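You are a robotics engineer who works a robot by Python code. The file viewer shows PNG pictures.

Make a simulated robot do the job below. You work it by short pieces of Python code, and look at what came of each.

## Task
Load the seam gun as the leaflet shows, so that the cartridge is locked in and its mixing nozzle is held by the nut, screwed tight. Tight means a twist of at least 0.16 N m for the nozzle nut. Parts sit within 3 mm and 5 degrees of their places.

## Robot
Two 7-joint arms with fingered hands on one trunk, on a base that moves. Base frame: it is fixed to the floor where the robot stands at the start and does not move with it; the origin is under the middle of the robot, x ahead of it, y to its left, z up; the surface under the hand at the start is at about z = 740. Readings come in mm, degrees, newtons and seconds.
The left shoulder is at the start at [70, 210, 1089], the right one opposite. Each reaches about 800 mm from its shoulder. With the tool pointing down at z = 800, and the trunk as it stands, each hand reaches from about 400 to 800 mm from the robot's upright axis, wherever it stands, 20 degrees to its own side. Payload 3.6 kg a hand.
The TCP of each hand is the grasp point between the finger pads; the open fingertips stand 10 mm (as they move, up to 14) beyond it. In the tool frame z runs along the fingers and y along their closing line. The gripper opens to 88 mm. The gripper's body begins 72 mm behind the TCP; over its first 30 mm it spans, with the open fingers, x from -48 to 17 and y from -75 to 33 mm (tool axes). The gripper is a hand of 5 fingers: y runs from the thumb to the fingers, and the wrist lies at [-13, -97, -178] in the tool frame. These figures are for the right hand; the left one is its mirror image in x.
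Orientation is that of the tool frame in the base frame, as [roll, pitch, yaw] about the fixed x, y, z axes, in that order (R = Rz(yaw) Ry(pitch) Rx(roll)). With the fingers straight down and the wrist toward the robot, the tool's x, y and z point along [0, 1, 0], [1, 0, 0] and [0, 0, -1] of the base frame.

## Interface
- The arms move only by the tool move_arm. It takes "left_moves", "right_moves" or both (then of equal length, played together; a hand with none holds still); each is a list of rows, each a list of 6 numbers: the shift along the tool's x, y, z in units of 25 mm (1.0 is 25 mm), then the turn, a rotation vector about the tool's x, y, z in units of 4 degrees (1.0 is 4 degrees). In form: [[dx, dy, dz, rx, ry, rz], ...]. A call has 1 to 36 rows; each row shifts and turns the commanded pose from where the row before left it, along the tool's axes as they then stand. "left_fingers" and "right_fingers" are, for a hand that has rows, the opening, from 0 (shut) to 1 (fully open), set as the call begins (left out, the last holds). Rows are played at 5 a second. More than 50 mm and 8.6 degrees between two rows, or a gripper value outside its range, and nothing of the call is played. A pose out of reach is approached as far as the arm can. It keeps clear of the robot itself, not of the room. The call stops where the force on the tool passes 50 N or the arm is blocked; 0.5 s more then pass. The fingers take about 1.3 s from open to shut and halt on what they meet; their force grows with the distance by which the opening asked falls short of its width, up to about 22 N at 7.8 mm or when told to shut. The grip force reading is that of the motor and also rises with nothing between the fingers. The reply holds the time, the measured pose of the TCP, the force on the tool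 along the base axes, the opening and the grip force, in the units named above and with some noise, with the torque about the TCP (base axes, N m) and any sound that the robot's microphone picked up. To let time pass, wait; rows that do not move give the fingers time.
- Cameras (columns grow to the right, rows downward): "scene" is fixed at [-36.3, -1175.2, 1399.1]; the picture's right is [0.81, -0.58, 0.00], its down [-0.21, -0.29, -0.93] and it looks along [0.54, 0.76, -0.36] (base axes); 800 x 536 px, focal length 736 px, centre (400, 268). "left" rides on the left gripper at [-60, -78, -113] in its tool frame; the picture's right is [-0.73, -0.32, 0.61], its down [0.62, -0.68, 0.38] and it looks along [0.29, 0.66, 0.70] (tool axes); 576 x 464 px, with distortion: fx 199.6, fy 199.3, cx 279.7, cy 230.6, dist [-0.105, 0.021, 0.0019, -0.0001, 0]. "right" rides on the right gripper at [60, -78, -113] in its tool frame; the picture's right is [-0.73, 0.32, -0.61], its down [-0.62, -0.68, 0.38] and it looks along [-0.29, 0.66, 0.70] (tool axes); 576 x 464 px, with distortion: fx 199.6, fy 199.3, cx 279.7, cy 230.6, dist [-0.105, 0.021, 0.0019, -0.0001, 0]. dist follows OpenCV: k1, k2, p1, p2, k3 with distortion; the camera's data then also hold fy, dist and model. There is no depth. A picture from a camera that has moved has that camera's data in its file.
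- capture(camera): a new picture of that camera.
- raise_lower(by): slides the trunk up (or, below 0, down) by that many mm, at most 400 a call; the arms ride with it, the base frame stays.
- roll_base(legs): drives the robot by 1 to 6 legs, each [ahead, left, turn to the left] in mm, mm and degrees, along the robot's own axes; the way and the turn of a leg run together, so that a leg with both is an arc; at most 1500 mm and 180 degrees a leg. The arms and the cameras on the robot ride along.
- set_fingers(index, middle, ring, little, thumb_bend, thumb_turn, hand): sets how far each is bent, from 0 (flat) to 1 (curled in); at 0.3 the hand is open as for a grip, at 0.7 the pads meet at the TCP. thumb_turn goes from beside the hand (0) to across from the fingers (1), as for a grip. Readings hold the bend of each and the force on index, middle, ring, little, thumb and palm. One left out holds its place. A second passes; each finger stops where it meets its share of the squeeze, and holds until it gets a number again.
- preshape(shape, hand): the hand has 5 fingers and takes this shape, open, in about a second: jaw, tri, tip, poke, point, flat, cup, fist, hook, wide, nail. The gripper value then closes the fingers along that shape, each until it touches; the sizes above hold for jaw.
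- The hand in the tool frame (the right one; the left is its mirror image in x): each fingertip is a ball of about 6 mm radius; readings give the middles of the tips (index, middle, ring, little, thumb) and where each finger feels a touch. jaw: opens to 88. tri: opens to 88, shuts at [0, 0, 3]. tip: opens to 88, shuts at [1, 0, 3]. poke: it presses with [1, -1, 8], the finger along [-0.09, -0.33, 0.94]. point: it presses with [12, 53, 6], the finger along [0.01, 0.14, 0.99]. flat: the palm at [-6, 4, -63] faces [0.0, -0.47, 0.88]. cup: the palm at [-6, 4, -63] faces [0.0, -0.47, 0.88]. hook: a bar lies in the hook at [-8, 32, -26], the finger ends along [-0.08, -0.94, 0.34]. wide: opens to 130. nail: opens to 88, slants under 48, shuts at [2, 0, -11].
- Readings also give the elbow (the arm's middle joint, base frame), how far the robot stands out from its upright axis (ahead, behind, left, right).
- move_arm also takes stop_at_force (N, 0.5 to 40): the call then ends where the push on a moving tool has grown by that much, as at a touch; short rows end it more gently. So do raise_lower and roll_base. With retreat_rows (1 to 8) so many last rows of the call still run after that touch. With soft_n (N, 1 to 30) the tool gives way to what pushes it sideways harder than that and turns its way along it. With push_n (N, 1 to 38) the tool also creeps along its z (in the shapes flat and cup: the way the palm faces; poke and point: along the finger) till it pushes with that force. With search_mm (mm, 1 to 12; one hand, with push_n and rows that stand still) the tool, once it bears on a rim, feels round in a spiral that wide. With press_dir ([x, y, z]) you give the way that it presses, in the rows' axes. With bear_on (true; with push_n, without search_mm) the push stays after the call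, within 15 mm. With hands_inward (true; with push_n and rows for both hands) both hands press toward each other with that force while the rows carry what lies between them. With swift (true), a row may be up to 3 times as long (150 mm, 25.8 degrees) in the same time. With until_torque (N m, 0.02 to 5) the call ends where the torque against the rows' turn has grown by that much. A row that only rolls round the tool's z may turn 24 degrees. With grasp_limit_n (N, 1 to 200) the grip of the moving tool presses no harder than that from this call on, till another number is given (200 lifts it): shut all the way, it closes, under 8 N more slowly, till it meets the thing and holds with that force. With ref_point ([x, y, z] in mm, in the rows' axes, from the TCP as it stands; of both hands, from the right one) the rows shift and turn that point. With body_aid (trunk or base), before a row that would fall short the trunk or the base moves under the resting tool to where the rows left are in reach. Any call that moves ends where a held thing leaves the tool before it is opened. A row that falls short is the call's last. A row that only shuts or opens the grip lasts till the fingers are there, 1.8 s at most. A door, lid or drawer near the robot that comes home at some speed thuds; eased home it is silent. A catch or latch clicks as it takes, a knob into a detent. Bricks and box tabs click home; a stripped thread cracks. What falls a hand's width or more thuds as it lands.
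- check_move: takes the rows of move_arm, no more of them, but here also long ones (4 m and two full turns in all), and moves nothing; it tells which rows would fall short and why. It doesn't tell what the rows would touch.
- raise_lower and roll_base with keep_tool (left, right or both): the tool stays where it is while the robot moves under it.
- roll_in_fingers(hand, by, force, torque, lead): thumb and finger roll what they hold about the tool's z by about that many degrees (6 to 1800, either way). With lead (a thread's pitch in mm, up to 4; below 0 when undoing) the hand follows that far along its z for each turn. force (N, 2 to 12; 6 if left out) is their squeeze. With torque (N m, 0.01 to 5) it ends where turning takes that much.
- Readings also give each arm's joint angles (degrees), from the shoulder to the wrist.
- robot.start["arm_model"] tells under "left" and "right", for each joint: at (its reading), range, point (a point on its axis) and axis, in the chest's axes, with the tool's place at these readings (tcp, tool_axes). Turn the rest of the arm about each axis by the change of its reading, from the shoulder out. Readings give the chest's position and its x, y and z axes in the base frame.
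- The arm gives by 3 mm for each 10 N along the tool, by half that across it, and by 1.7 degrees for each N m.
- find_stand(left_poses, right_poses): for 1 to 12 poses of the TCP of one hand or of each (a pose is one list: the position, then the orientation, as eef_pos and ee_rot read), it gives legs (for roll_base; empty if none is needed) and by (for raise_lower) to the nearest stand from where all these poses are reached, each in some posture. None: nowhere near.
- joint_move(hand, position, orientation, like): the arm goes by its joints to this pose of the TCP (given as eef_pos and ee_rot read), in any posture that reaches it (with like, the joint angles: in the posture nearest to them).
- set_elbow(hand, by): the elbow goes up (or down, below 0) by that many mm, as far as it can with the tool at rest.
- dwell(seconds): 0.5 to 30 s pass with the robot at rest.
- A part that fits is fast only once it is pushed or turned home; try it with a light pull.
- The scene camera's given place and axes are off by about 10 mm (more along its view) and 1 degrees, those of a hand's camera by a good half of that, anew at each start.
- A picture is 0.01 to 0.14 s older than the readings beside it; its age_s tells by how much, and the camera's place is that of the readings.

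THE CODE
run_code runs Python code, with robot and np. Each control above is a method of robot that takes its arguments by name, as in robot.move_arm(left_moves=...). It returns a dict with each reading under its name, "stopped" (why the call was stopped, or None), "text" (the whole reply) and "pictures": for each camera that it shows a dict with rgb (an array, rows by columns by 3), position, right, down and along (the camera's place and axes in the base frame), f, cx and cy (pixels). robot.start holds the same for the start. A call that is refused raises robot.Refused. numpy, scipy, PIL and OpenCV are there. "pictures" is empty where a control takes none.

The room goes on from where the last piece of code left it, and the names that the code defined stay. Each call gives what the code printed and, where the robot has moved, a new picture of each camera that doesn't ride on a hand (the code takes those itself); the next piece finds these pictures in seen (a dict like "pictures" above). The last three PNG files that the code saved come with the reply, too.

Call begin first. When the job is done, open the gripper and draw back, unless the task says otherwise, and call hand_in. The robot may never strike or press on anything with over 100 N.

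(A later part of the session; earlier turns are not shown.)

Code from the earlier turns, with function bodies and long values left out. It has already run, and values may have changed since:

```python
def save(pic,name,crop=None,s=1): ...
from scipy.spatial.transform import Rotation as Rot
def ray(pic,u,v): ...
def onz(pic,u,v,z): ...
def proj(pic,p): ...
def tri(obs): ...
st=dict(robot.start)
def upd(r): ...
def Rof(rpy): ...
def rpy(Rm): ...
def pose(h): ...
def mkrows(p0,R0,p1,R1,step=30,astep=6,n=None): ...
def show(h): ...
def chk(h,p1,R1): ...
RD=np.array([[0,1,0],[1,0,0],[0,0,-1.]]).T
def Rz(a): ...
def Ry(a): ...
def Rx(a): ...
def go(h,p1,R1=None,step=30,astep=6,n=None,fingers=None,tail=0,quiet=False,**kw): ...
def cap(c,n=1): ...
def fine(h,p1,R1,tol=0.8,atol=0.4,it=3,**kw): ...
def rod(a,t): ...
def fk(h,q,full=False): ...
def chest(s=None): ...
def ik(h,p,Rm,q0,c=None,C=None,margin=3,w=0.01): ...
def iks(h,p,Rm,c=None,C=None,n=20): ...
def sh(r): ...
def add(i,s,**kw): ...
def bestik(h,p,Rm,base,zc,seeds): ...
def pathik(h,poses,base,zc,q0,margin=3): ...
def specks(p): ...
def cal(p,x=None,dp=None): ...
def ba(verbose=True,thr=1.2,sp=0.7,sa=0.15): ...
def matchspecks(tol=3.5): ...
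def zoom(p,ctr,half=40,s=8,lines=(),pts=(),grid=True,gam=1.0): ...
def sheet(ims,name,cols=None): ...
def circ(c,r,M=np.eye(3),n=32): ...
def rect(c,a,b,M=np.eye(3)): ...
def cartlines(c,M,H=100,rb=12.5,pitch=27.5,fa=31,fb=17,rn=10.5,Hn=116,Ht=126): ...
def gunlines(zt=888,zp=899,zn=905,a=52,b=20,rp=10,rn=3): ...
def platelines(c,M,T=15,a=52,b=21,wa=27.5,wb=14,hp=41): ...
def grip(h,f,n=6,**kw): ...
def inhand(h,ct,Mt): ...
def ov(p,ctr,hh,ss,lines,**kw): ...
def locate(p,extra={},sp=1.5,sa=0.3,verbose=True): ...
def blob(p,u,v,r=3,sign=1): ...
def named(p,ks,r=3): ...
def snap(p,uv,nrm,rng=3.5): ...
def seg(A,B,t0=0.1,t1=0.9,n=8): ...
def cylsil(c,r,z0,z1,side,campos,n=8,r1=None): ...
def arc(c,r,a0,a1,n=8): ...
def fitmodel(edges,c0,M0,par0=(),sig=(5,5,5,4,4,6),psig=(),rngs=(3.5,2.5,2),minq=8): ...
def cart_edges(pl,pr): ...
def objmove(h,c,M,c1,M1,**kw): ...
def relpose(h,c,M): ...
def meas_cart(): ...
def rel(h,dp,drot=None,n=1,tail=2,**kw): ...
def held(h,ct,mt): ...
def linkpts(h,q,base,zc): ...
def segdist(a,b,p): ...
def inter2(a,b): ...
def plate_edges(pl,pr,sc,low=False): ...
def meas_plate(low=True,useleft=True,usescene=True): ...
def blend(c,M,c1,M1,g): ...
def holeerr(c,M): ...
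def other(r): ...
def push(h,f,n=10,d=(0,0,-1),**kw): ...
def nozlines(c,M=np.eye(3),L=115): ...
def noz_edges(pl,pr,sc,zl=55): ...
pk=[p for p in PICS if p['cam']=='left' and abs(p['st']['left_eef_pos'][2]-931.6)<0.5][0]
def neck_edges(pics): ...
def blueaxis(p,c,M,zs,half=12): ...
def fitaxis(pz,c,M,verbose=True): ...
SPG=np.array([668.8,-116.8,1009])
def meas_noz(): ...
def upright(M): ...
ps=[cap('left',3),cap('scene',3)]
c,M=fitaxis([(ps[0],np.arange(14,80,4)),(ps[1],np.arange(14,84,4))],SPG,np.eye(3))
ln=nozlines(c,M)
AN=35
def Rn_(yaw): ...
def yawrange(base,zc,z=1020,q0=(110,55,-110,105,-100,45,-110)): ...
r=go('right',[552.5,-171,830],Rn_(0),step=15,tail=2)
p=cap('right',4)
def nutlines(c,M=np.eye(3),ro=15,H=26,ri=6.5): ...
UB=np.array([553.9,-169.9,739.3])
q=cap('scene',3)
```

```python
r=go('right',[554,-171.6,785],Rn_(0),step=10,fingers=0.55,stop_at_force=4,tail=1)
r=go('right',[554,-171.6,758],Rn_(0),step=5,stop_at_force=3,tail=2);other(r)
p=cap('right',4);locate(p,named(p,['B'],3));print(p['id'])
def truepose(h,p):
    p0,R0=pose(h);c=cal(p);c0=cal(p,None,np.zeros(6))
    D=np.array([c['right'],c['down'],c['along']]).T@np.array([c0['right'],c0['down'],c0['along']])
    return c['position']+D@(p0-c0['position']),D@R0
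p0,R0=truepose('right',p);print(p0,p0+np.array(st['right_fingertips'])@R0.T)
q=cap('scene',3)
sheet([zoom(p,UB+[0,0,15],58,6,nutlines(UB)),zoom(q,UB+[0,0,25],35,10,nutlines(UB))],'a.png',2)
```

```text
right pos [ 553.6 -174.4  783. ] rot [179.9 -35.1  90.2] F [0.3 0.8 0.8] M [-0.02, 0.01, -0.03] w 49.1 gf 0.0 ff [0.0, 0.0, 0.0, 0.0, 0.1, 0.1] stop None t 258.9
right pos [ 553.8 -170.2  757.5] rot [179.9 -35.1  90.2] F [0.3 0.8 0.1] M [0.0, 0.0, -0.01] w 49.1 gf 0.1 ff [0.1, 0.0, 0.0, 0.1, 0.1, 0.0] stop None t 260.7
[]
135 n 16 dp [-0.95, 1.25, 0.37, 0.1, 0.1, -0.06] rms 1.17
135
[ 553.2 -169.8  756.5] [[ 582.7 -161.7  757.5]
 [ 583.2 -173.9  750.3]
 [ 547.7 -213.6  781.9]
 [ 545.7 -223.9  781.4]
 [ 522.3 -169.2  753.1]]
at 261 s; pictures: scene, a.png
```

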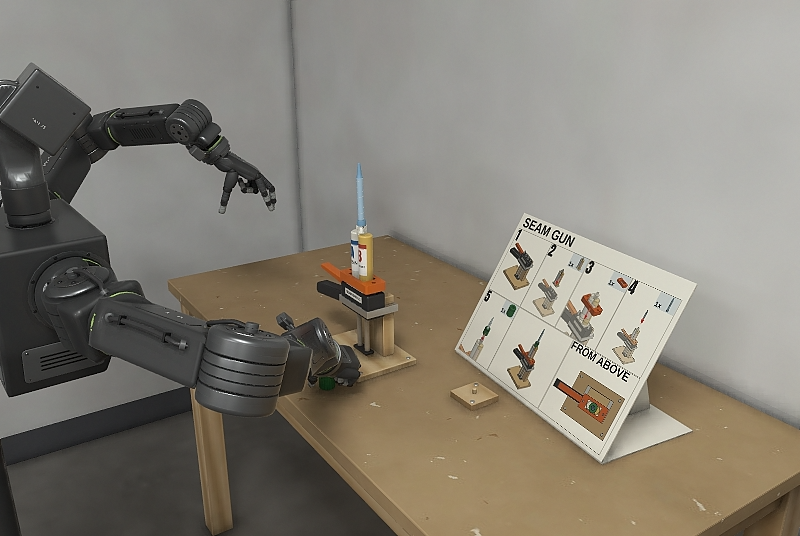

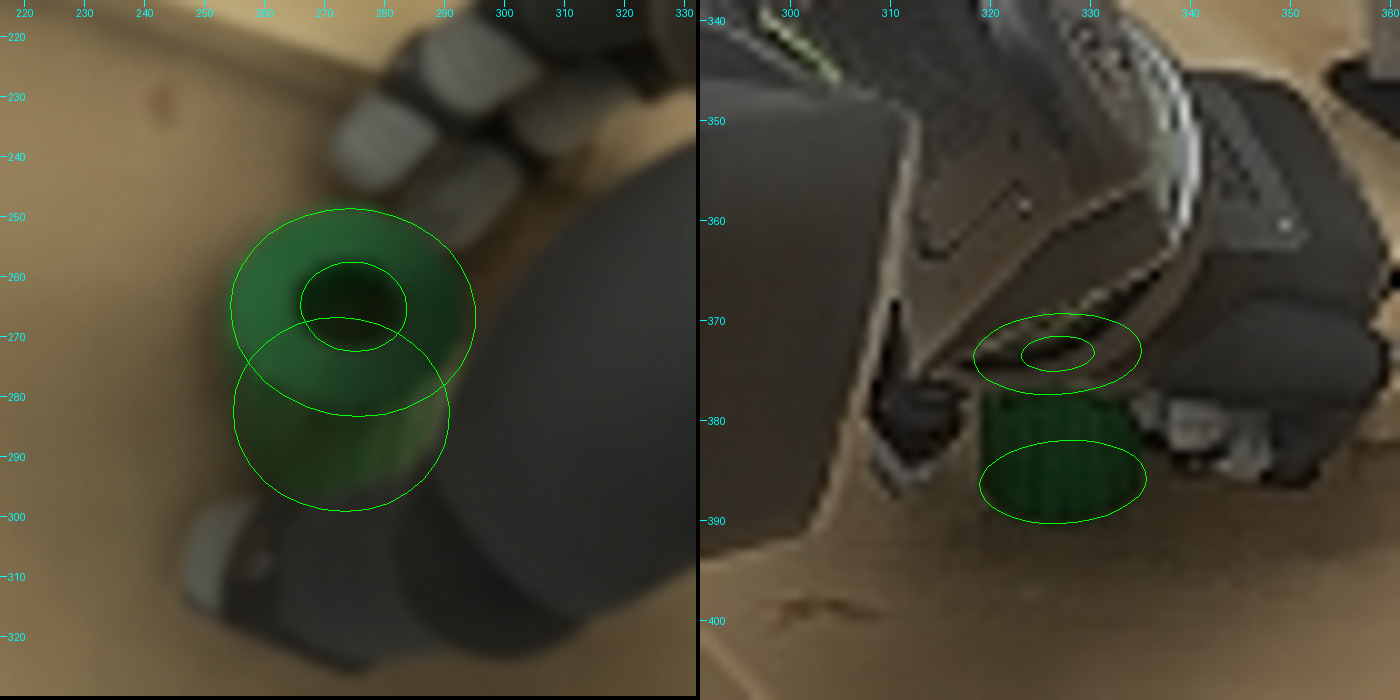

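```python
r=rel('right',[0.3,-0.9,1.0],n=1)
r=grip('right',0.0,8,grasp_limit_n=4);print(st.get('right_touch'),st['right_mean force'])
r=grip('right',0.0,5,grasp_limit_n=12);print(st.get('right_touch'),st['right_mean force'])
p=cap('right',3);locate(p,named(p,['B'],3))
UT,UM=relpose('right',UB,np.eye(3));print(UT)
a=zoom(p,UB+[0,0,15],58,6,nutlines(UB))
r=rel('right',[0,0,60],n=8);print(st.get('right_touch'),st['right_mean force']);other(r)
p=cap('right',3);locate(p,named(p,['B'],3))
c,M=inhand('right',UT,UM)
sheet([a,zoom(p,c+[0,0,15],58,6,nutlines(c,M))],'a.png',2)
```

```text
right pos [ 554.3 -170.5  758.6] rot [179.9 -35.1  90.2] F [-0.2  0.3 -0.8] M [-0.01, 0.0, 0.01] w 49.1 gf 0.1 ff [0.1, 0.1, 0.0, 0.1, 0.1, 0.1] stop None t 261.5
right pos [ 554.3 -170.1  758.9] rot [179.7 -35.   90.4] F [-1.1 -0.1  0.6] M [-0.03, -0.01, 0.03] w 20.4 gf 4.2 ff [2.8, 2.4, 0.0, 0.1, 4.9, 0.0] stop None t 264.3
[[6.8, 16.0, 3.5], [-6.9, 17.4, 3.6], [-20.8, -5.6, -51.4], [-29.8, -6.6, -57.3], [0.8, -21.2, 2.9]]
[[5.5, 11.6, 2.9], [-7.0, 11.5, 4.4], None, None, [-0.5, -15.7, 2.9]] [0.02, 0.07, 0.0]
right pos [ 554.3 -170.   758.8] rot [179.7 -35.   90.4] F [0.4 0.1 0. ] M [0.02, 0.02, 0.01] w 21.1 gf 11.7 ff [6.7, 6.1, 0.0, 0.0, 12.7, 0.0] stop None t 265.4
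[[8.0, 14.8, 3.1], [-7.5, 16.2, 2.7], [-20.9, -3.8, -54.9], [-30.9, -5.1, -58.6], [0.9, -19.6, 2.7]]
[[6.9, 10.8, 3.0], [-6.8, 12.2, 3.0], None, None, [-0.4, -15.5, 2.4]] [-0.12, -0.13, 0.4]
137 n 18 dp [-0.12, 1.04, -0.17, 0.05, 0.03, 0.09] rms 0.85
[-11.1  -0.5  16. ]
right pos [ 554.6 -170.5  819.2] rot [179.9 -35.1  90.2] F [-0.2 -0.5 -0.8] M [0.01, -0.01, 0.0] w 20.6 gf 11.5 ff [6.3, 6.8, 0.0, 0.0, 12.9, 0.0] stop None t 267.7
[[6.4, 11.0, 2.7], [-6.8, 13.0, 3.2], None, None, [-1.1, -16.2, 1.5]] [-0.02, 0.22, 0.08]
[]
138 n 15 dp [0.3, 0.74, 0.68, -0.04, 0.11, 0.09] rms 0.24
at 268 s; pictures: scene, a.png
```

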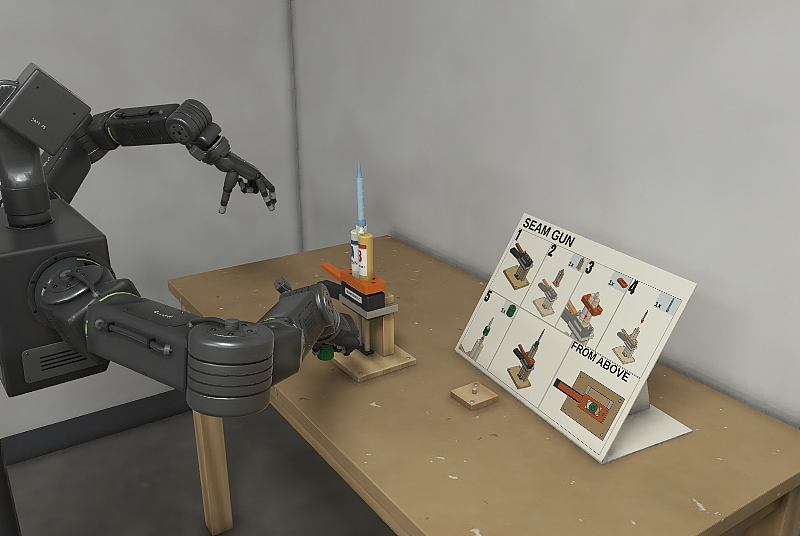

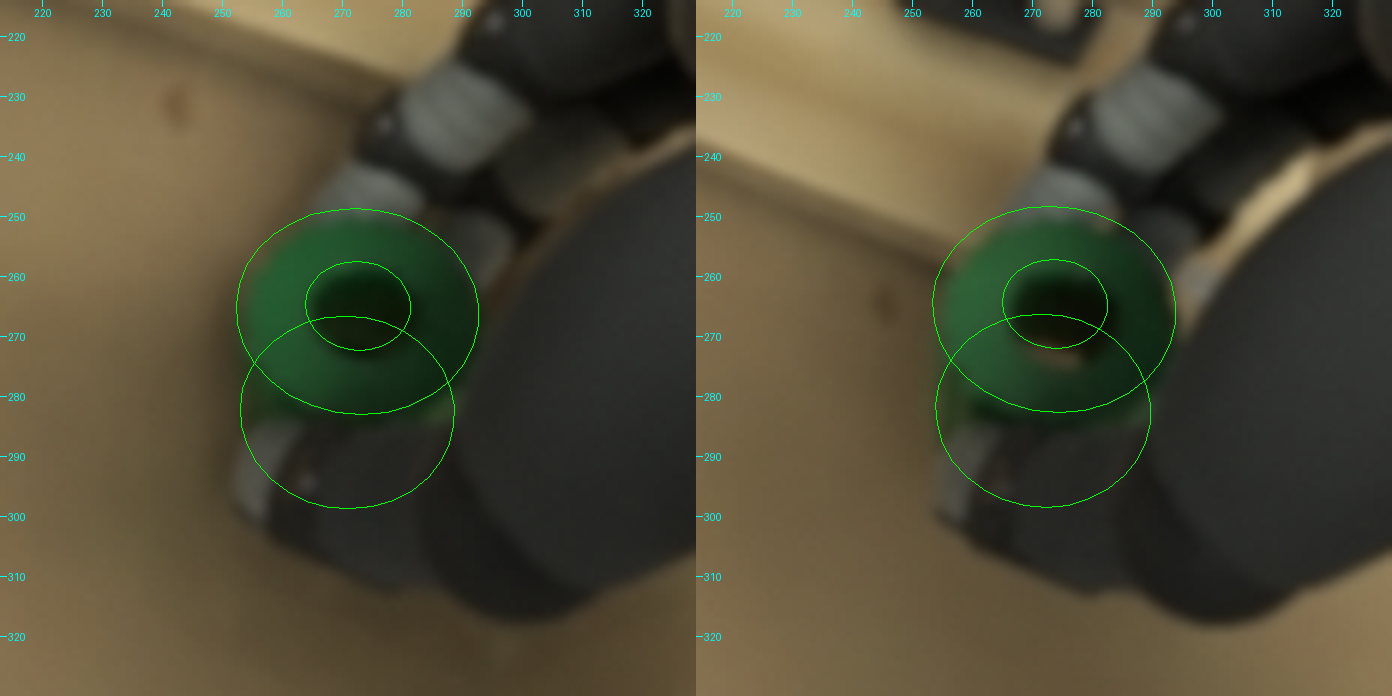

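```python
r=go('right',[545,-200,900],Rn_(0),step=15);other(r)
r=upd(robot.raise_lower(by=170));show('right');other(r)
r=go('right',[560,-200,1185],Rn_(0),step=15);other(r)
c,M=inhand('right',UT,UM)
r=objmove('right',c,M,[668.8,-115.3,1140],np.eye(3),step=10,tail=2,stop_at_force=3);other(r)
RL=Rz(-35)@Ry(-15)@RD
r=go('left',[640,50,1085],RL,step=15,tail=2);other(r)
ps=[cap('left',3),cap('right',3),cap('scene',3)]
locate(ps[0],named(ps[0],['A','B'],3));locate(ps[1],named(ps[1],['A'],3))
c,M=inhand('right',UT,UM)
ln=nutlines(c,M)+[(l,'yellow') for l in nozlines([668.8,-117.2,1009],Rot.from_rotvec(np.radians([-1,-0.5,0])).as_matrix())]
zoom(ps[0],[668,-117,1130],70,7,ln).save('a.png')
zoom(ps[1],[668,-117,1150],70,7,ln).save('b.png')
zoom(ps[2],[668,-117,1130],35,14,ln).save('c.png')
```

```text
right pos [ 545.4 -200.5  898.3] rot [179.9 -35.   89.6] F [-0.4 -0.4 -0.6] M [0.0, 0.04, 0.01] w 20.5 gf 11.5 ff [6.7, 6.5, 0.0, 0.1, 12.8, 0.1] stop None t 269.4
[]
right pos [ 545.8 -199.1 1068.6] rot [179.8 -35.   89.8] F [ 0.2 -0.2  0.1] M [0.0, 0.0, 0.01] w 19.8 gf 12.1 ff [6.2, 6.2, 0.0, 0.0, 12.2, 0.0] stop None t 272.2
[]
right pos [ 559.5 -200.6 1185.6] rot [-180.   -35.1   90.3] F [-0.3 -0.5 -1. ] M [-0.01, -0.03, 0.01] w 19.8 gf 11.7 ff [6.2, 6.2, 0.0, 0.0, 12.1, 0.1] stop None t 274.2
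[]
right pos [ 670.1 -113.8 1157.6] rot [179.6 -34.8  90.4] F [0.1 0.4 0.1] M [0.01, 0.0, -0.02] w 19.7 gf 12.4 ff [6.1, 6.6, 0.0, 0.1, 12.4, 0.1] stop None t 280.5
[]
left pos [ 638.6   52.1 1085.3] rot [165.2   0.1  55. ] F [ 0.5 -1.3 -0.5] M [0.01, 0.02, -0.01] w 82.2 gf 0.0 ff [0.0, 0.0, 0.0, 0.0, 0.1, 0.0] stop None t 283.3
[]
139 n 33 dp [-0.39, -1.71, 1.18, -0.15, 0.04, -0.13] rms 0.34
140 n 21 dp [-0.42, 0.14, -0.52, -0.05, -0.03, 0.16] rms 0.53
at 283 s; pictures: scene, a.png, b.png, c.png
```

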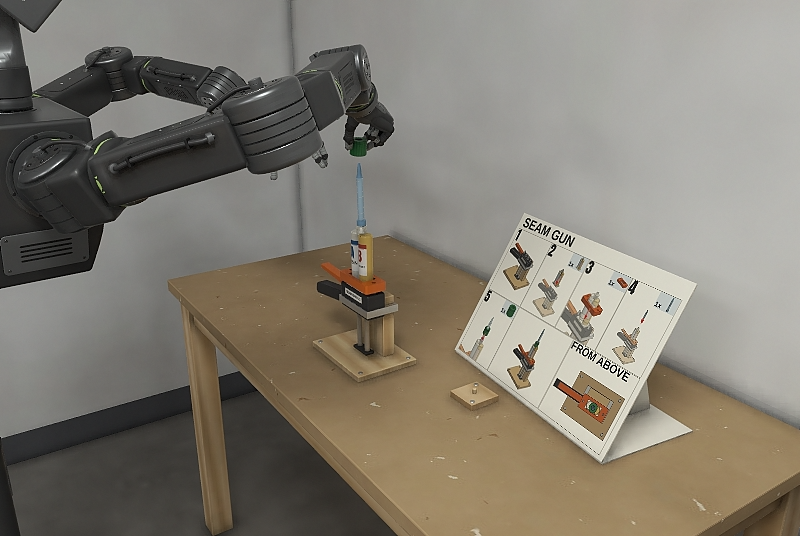

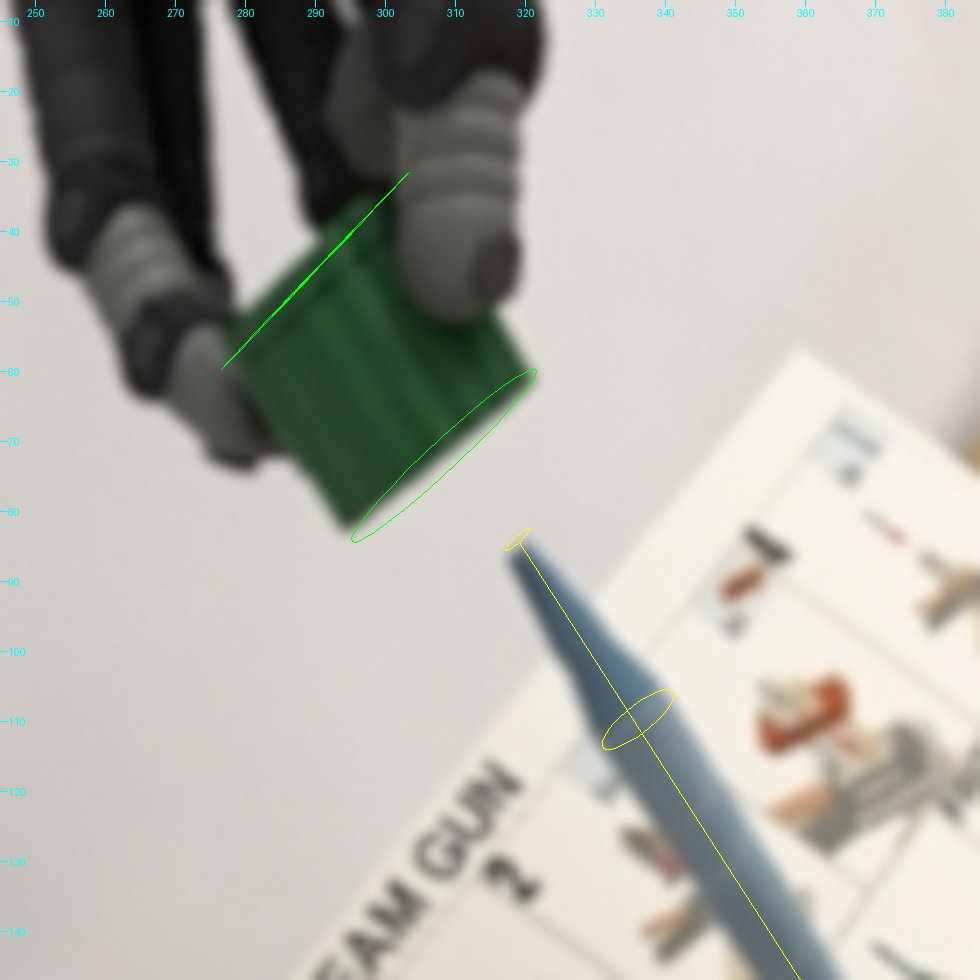

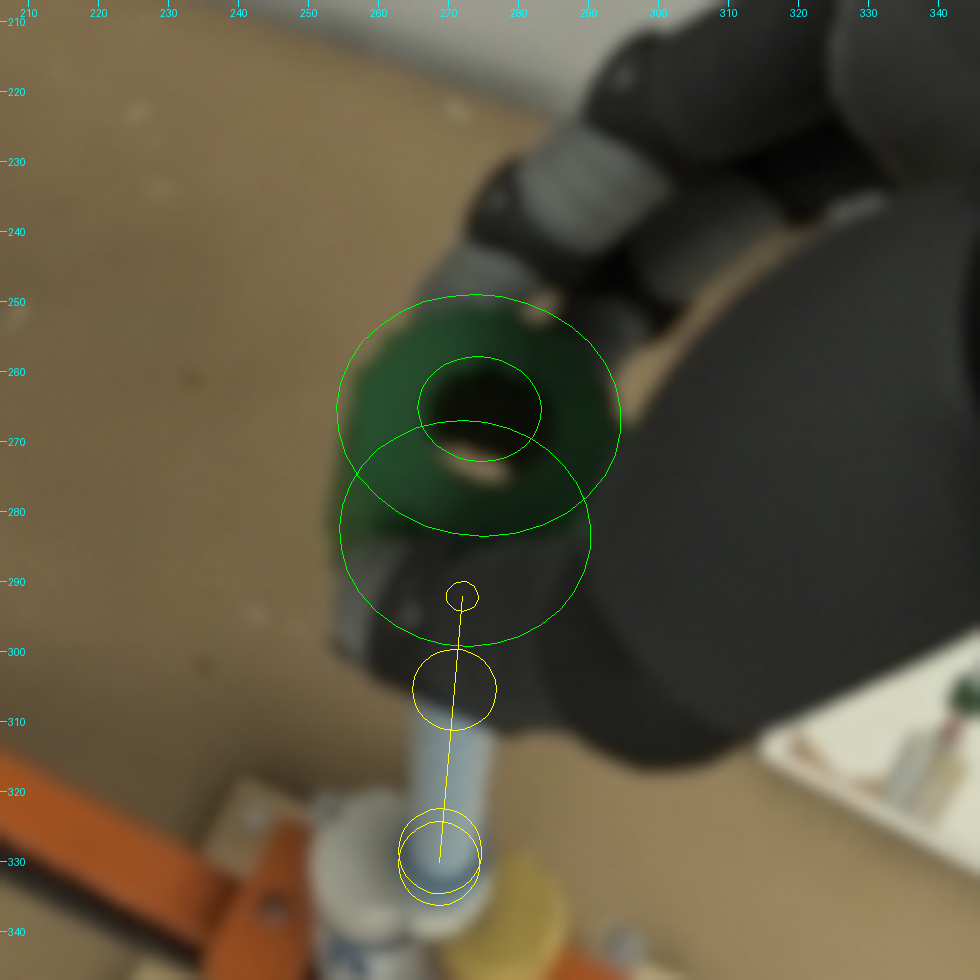

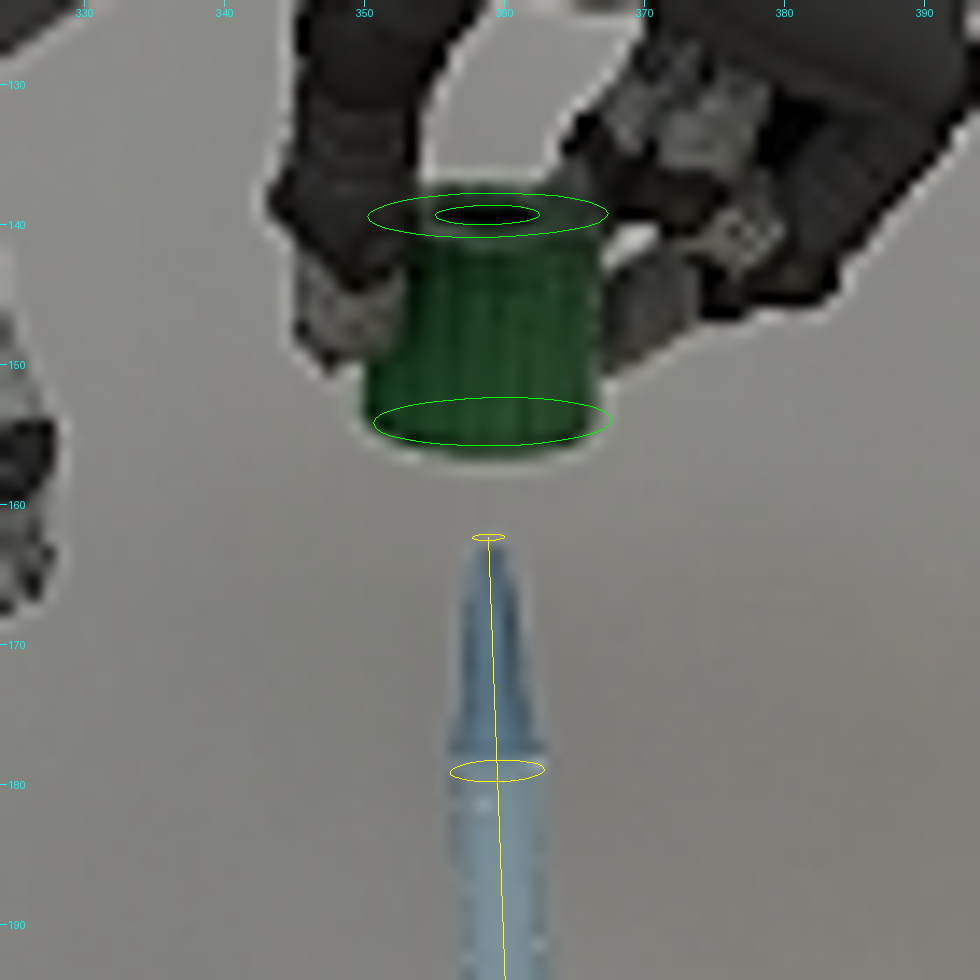

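```python
def nut_edges(pl,pr,sc,top=True):
    def e(par,cam):
        ro,H,ri=par;o=np.zeros(2);E=[]
        for p in (pl,sc):
            if p is None: continue
            d=cam(p);a=np.degrees(np.arctan2(d[1],d[0]))
            E+=[(p,arc([0,0,0],ro,a-60,a+60,11))]
            for s in (1,-1): E+=[(p,cylsil(o,ro,1.5,6,s,cam(p),4))]
        if pr is not None:
            E+=[(pr,arc([0,0,H],ro,0,130,10))]
            if top: E+=[(pr,arc([0,0,H],ri,-60,170,10))]
        return E
    return e
c,M,upar=fitmodel(nut_edges(*ps),*inhand('right',UT,UM),par0=[15,26,6.5],sig=(4,4,4,6,6,0.01),psig=[.5,.7,.5],rngs=(3.5,2.5,1.5),minq=5)
print('lean',M[:2,2]*57.3)
ln=nutlines(c,M,*upar)
sheet([zoom(ps[0],c+[0,0,10],35,10,ln),zoom(ps[1],c+[0,0,20],35,10,ln),zoom(ps[2],c+[0,0,10],17,20,ln)],'a.png')
zc,zM=fitaxis([(ps[0],np.arange(14,108,4)),(ps[2],np.arange(14,108,4))],SPG,np.eye(3));print('tip',zc+115*zM[:,2])
```

```text
edge res [(139, 0.0, 11), (139, 0.1, 4), (139, -0.0, 4), (141, -0.1, 11), (141, 0.0, 4), (141, -0.0, 4), (140, -0.1, 9), (140, -0.1, 10)]
c [668.61, -112.12, 1138.54] rpy [7.76, -0.0, -0.06] par [14.59, 25.59, 6.68] sd [0.22, 0.29, 0.17, 0.68, 0.92, 0.01, 0.12, 0.44, 0.18]
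lean [-0.  -7.7]
axis base [668.81, -117.39, 1009.0] lean deg [-0.4, 1.31] rms 0.24 w [np.float64(11.1), np.float64(12.6)]
tip [ 668.  -114.8 1124. ]
at 283 s; pictures: none, as the robot has not moved
```

```python
def axis_at(z): return zc+zM[:,2]*(z-zc[2])/zM[2,2]
def meas_nut(top=True,usesc=True,useleft=True,rngs=(3.5,2.5,1.5)):
    ps=[cap('left',3),cap('right',3),cap('scene',3)]
    locate(ps[0],named(ps[0],['A','B'],3),verbose=False);locate(ps[1],named(ps[1],['A'],3),verbose=False)
    c,M,_=fitmodel(nut_edges(ps[0] if useleft else None,ps[1],ps[2] if usesc else None,top),*inhand('right',UT,UM),par0=upar,sig=(4,4,4,4,4,0.01),psig=[.1,.1,.1],rngs=rngs,minq=5)
    t=c+M[:,2]*upar[1]
    print('lean',M[:2,2]*57.3,'bottom off',(c-axis_at(c[2]))[:2],'top off',(t-axis_at(t[2]))[:2],'z',round(c[2],1))
    ln=nutlines(c,M,*upar)
    sheet([zoom(ps[0],c+[0,0,15],58,6,ln),zoom(ps[1],c+[0,0,20],58,6,ln),zoom(ps[2],c+[0,0,15],29,12,ln)],'a.png')
    return c,M,ps
UT,UM=relpose('right',c,M)
r=objmove('right',c,M,axis_at(1128),upright(M),step=3,astep=2,tail=2,stop_at_force=2.5);other(r)
c,M,ps=meas_nut()
UT,UM=relpose('right',c,M)
c1,M1=blend(c,M,axis_at(c[2]),upright(M),0.7)
r=objmove('right',c,M,c1-[0,0,24],M1,step=3,astep=2,tail=2,stop_at_force=2.5);other(r)
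c,M,ps=meas_nut()
```

```text
right pos [ 668.6 -116.5 1148.2] rot [-180.   -26.9   90.2] F [0.2 0.  0.1] M [-0.01, -0.01, 0.0] w 19.7 gf 11.5 ff [6.4, 6.6, 0.0, 0.0, 12.8, 0.1] stop None t 284.7
[]
edge res [(142, 0.1, 11), (142, 0.0, 4), (142, -0.2, 4), (144, -0.4, 11), (144, -0.2, 4), (144, -0.1, 4), (143, -0.2, 9), (143, -0.1, 9)]
c [667.45, -115.47, 1129.15] rpy [-0.97, -0.47, -0.08] par [14.58, 25.6, 6.72] sd [0.24, 0.3, 0.19, 0.77, 0.91, 0.01, 0.08, 0.1, 0.1]
lean [-0.5  1. ] bottom off [-0.5 -0.8] top off [-0.5 -1. ] z 1129.2
right pos [ 670.1 -114.2 1123. ] rot [-179.8  -27.5   90.1] F [ 0.7 -0.4 -0.5] M [0.01, -0.02, 0.02] w 19.7 gf 11.3 ff [6.5, 6.7, 0.0, 0.0, 12.8, 0.0] stop None t 287.1
[]
edge res [(145, 0.2, 11), (145, 0.1, 4), (145, -0.2, 4), (147, -0.3, 11), (147, 0.0, 4), (147, -0.1, 4), (146, -0.3, 9), (146, 0.1, 8)]
c [669.04, -114.59, 1103.89] rpy [-0.17, 0.2, -0.09] par [14.61, 25.62, 6.68] sd [0.26, 0.32, 0.21, 0.82, 1.08, 0.01, 0.08, 0.1, 0.09]
lean [0.2 0.2] bottom off [0.9 0.6] top off [1.2 0.1] z 1103.9
at 287 s; pictures: scene
```

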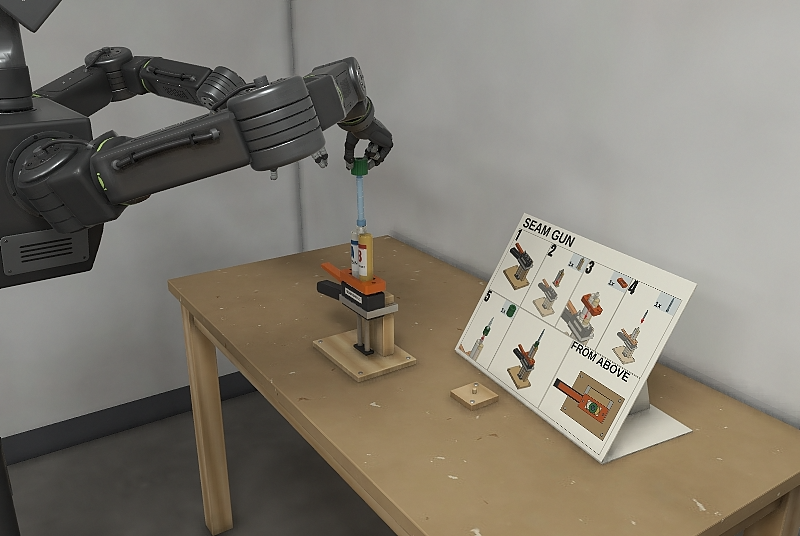

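```python
_sheet=sheet
def sheet(ims,name,cols=None):
    if cols is None and len(ims)==3: cols=2
    _sheet(ims,name,cols)
for zt in (1088,1073,1060):
    UT,UM=relpose('right',c,M)
    c1,M1=blend(c,M,axis_at(c[2]),upright(M),0.6)
    r=objmove('right',c,M,c1+axis_at(zt)-axis_at(c[2]),M1,step=2.5,astep=2,tail=2,stop_at_force=2.5);other(r);print(st.get('right_mean force'))
    c,M,ps=meas_nut(top=False)
    if r['stopped']: break
save(ps[1],'b.png',None,2)
```

```text
right pos [ 669.2 -114.4 1108.2] rot [-179.8  -27.5   90.1] F [ 0.7 -0.2 -0.8] M [-0.02, 0.01, 0.0] w 19.7 gf 12.4 ff [6.4, 6.7, 0.0, 0.0, 12.8, 0.1] stop None t 289.1
[]
[0.27, 0.18, -0.21]
edge res [(148, 0.2, 11), (148, -0.0, 3), (148, -0.1, 4), (150, -0.2, 11), (150, 0.0, 4), (150, -0.0, 4), (149, -0.2, 9)]
c [668.38, -115.04, 1088.81] rpy [1.42, -0.72, -0.1] par [14.59, 25.6, 6.68] sd [0.26, 0.34, 0.23, 0.92, 1.31, 0.01, 0.08, 0.1, 0.1]
lean [-0.7 -1.4] bottom off [0.1 0.5] top off [-0.  -0.7] z 1088.8
right pos [ 669.2 -116.1 1091.2] rot [-179.4  -27.2   90.1] F [-0.1  0.6 -0.1] M [0.03, 0.03, -0.01] w 19.7 gf 12.3 ff [6.5, 6.9, 0.0, 0.0, 12.9, 0.1] stop None t 291.1
[]
[0.47, 0.26, -0.11]
edge res [(151, 0.3, 11), (151, -0.1, 3), (151, -0.2, 4), (153, -0.4, 11), (153, 0.0, 4), (153, -0.0, 4), (152, -0.6, 5)]
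c [667.32, -116.29, 1072.55] rpy [0.04, -1.07, 0.1] par [14.58, 25.6, 6.68] sd [0.28, 0.36, 0.27, 1.0, 1.6, 0.01, 0.09, 0.1, 0.1]
lean [-1.1 -0. ] bottom off [-1.  -0.3] top off [-1.3 -1. ] z 1072.6
right pos [ 670.7 -116.5 1079. ] rot [-179.2  -27.    89.9] F [-0.3 -0.2 -0.4] M [0.0, -0.01, -0.01] w 20.4 gf 12.2 ff [5.9, 7.7, 0.0, 0.0, 13.3, 0.0] stop None t 293.0
[]
[0.38, -0.02, -0.25]
edge res [(154, 0.2, 11), (154, -1.0, 2), (154, 0.1, 4), (156, -0.3, 11), (156, -0.0, 4), (156, 0.0, 4), (155, -0.3, 6)]
c [668.65, -116.33, 1060.75] rpy [0.06, -2.5, -0.01] par [14.63, 25.58, 6.68] sd [0.3, 0.38, 0.25, 1.04, 1.49, 0.01, 0.1, 0.1, 0.1]
lean [-2.5 -0.1] bottom off [ 0.2 -0.1] top off [-0.7 -0.7] z 1060.7
at 293 s; pictures: scene, a.png, b.png
```

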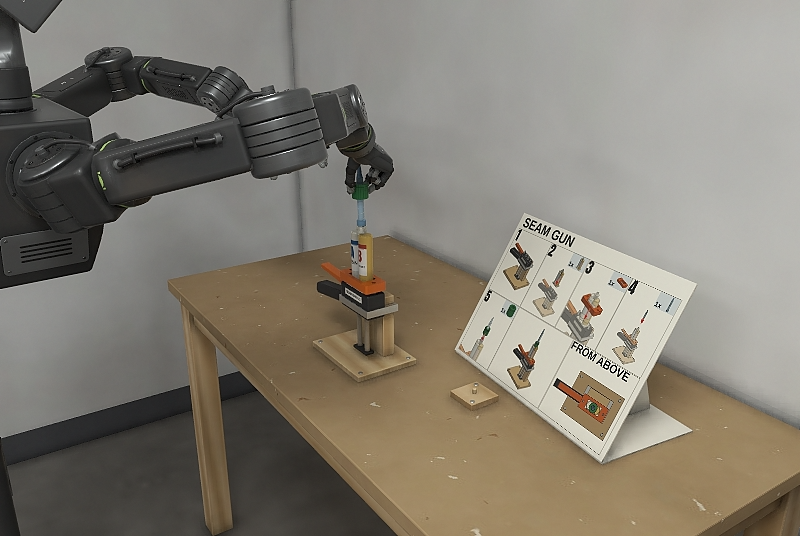

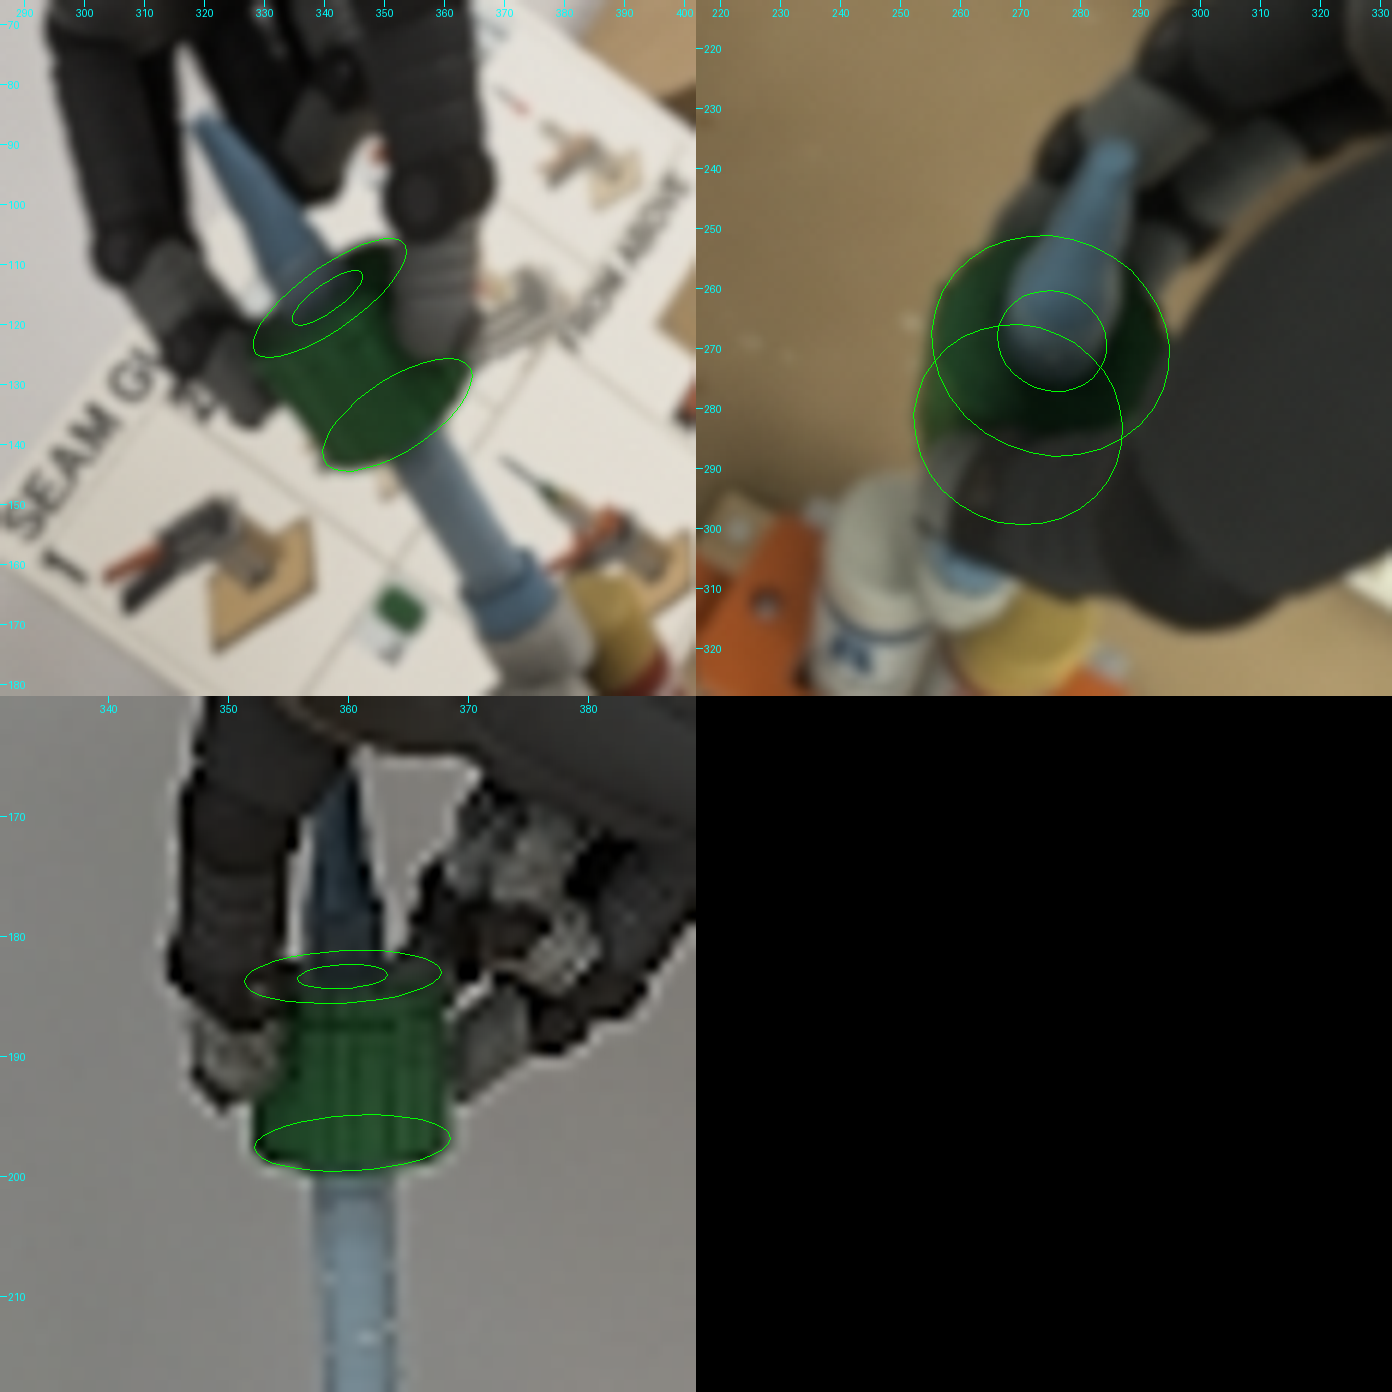

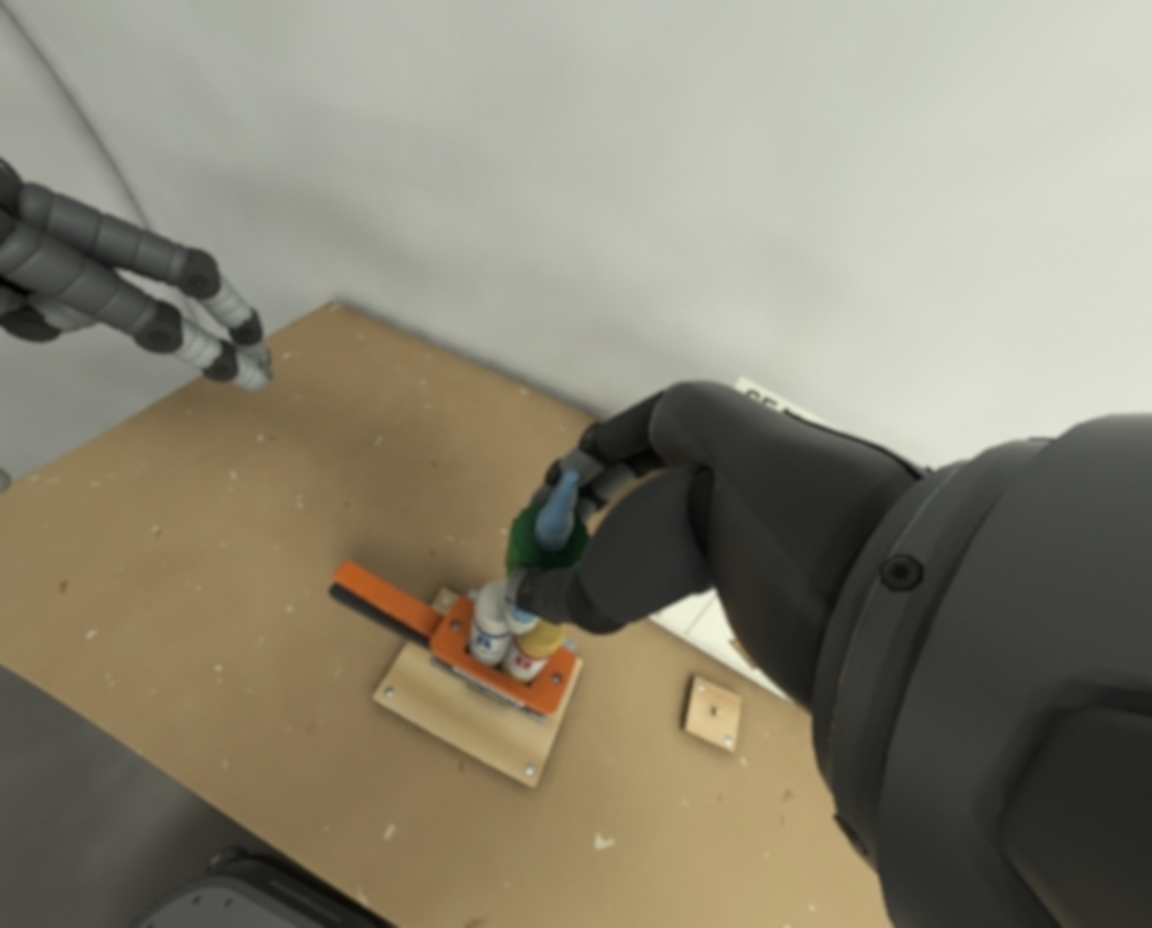

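```python
r=go('left',[640,50,1000],RL,step=15,tail=2);other(r)
for zt in (1047,1034,1021):
    UT,UM=relpose('right',c,M)
    c1,M1=blend(c,M,axis_at(c[2]),upright(M),0.6)
    r=objmove('right',c,M,c1+axis_at(zt)-axis_at(c[2]),M1,step=2.5,astep=2,tail=2,stop_at_force=2.5);other(r);print(st.get('right_mean force'))
    c,M,ps=meas_nut(top=False)
    if r['stopped']: break
save(ps[1],'b.png',None,2);save(ps[0],'c.png',None,2)
```

```text
left pos [641.5  47.  999.1] rot [165.2   0.2  54.9] F [ 0.5 -0.4 -0.2] M [0.03, 0.01, -0.03] w 82.2 gf 0.0 ff [0.0, 0.0, 0.0, 0.0, 0.0, 0.0] stop None t 294.6
[]
right pos [ 670.  -117.  1065.7] rot [-177.2  -26.7   89.1] F [-0.3  0.   0. ] M [-0.03, -0.04, -0.01] w 20.0 gf 12.0 ff [5.9, 8.2, 0.0, 0.0, 13.2, 0.0] stop None t 296.6
[]
[-0.01, -0.01, -0.45]
edge res [(157, 0.1, 9), (157, 0.1, 4), (157, -0.2, 4), (159, -0.2, 11), (159, -0.0, 4), (159, 0.0, 4), (158, -0.1, 6)]
c [667.68, -117.18, 1046.96] rpy [-0.69, 1.1, 0.1] par [14.58, 25.6, 6.68] sd [0.25, 0.31, 0.19, 0.8, 1.11, 0.01, 0.08, 0.1, 0.1]
lean [1.1 0.7] bottom off [-0.9 -0.7] top off [-0.2 -0.9] z 1047.0
right pos [ 670.5 -117.6 1052.1] rot [-177.5  -27.1   89.1] F [ 0.1  0.3 -0.3] M [-0.02, 0.0, -0.03] w 18.8 gf 11.5 ff [6.0, 6.9, 0.1, 0.1, 12.0, 0.2] stop None t 298.3
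[]
[-0.54, 0.11, -0.25]
edge res [(160, 0.0, 10), (160, 0.1, 4), (160, -0.0, 4), (162, -0.1, 11), (162, -0.1, 4), (162, 0.1, 4), (161, -0.3, 5)]
c [666.95, -117.51, 1033.38] rpy [-1.7, 2.49, -0.07] par [14.58, 25.59, 6.68] sd [0.26, 0.31, 0.19, 0.81, 1.11, 0.01, 0.08, 0.1, 0.1]
lean [2.5 1.7] bottom off [-1.7 -0.7] top off [-0.4 -0.5] z 1033.4
right pos [ 671.4 -118.4 1041.5] rot [-179.5  -28.2   90. ] F [-0.5  0.6 -0.1] M [0.02, -0.05, 0.0] w 18.8 gf 12.1 ff [5.9, 6.9, 0.0, 0.0, 12.0, 0.1] stop None t 299.9
[]
[-0.1, -0.09, 0.03]
edge res [(163, 0.2, 9), (163, -0.3, 4), (163, 0.0, 4), (165, -0.2, 11), (165, 0.0, 4), (165, -0.0, 4), (164, 0.1, 5)]
c [669.44, -117.67, 1021.31] rpy [-1.25, -0.8, -0.07] par [14.62, 25.6, 6.68] sd [0.28, 0.34, 0.26, 0.95, 1.43, 0.01, 0.09, 0.1, 0.1]
lean [-0.8  1.3] bottom off [ 0.7 -0.6] top off [ 0.5 -0.6] z 1021.3
at 300 s; pictures: scene, a.png, b.png, c.png
```

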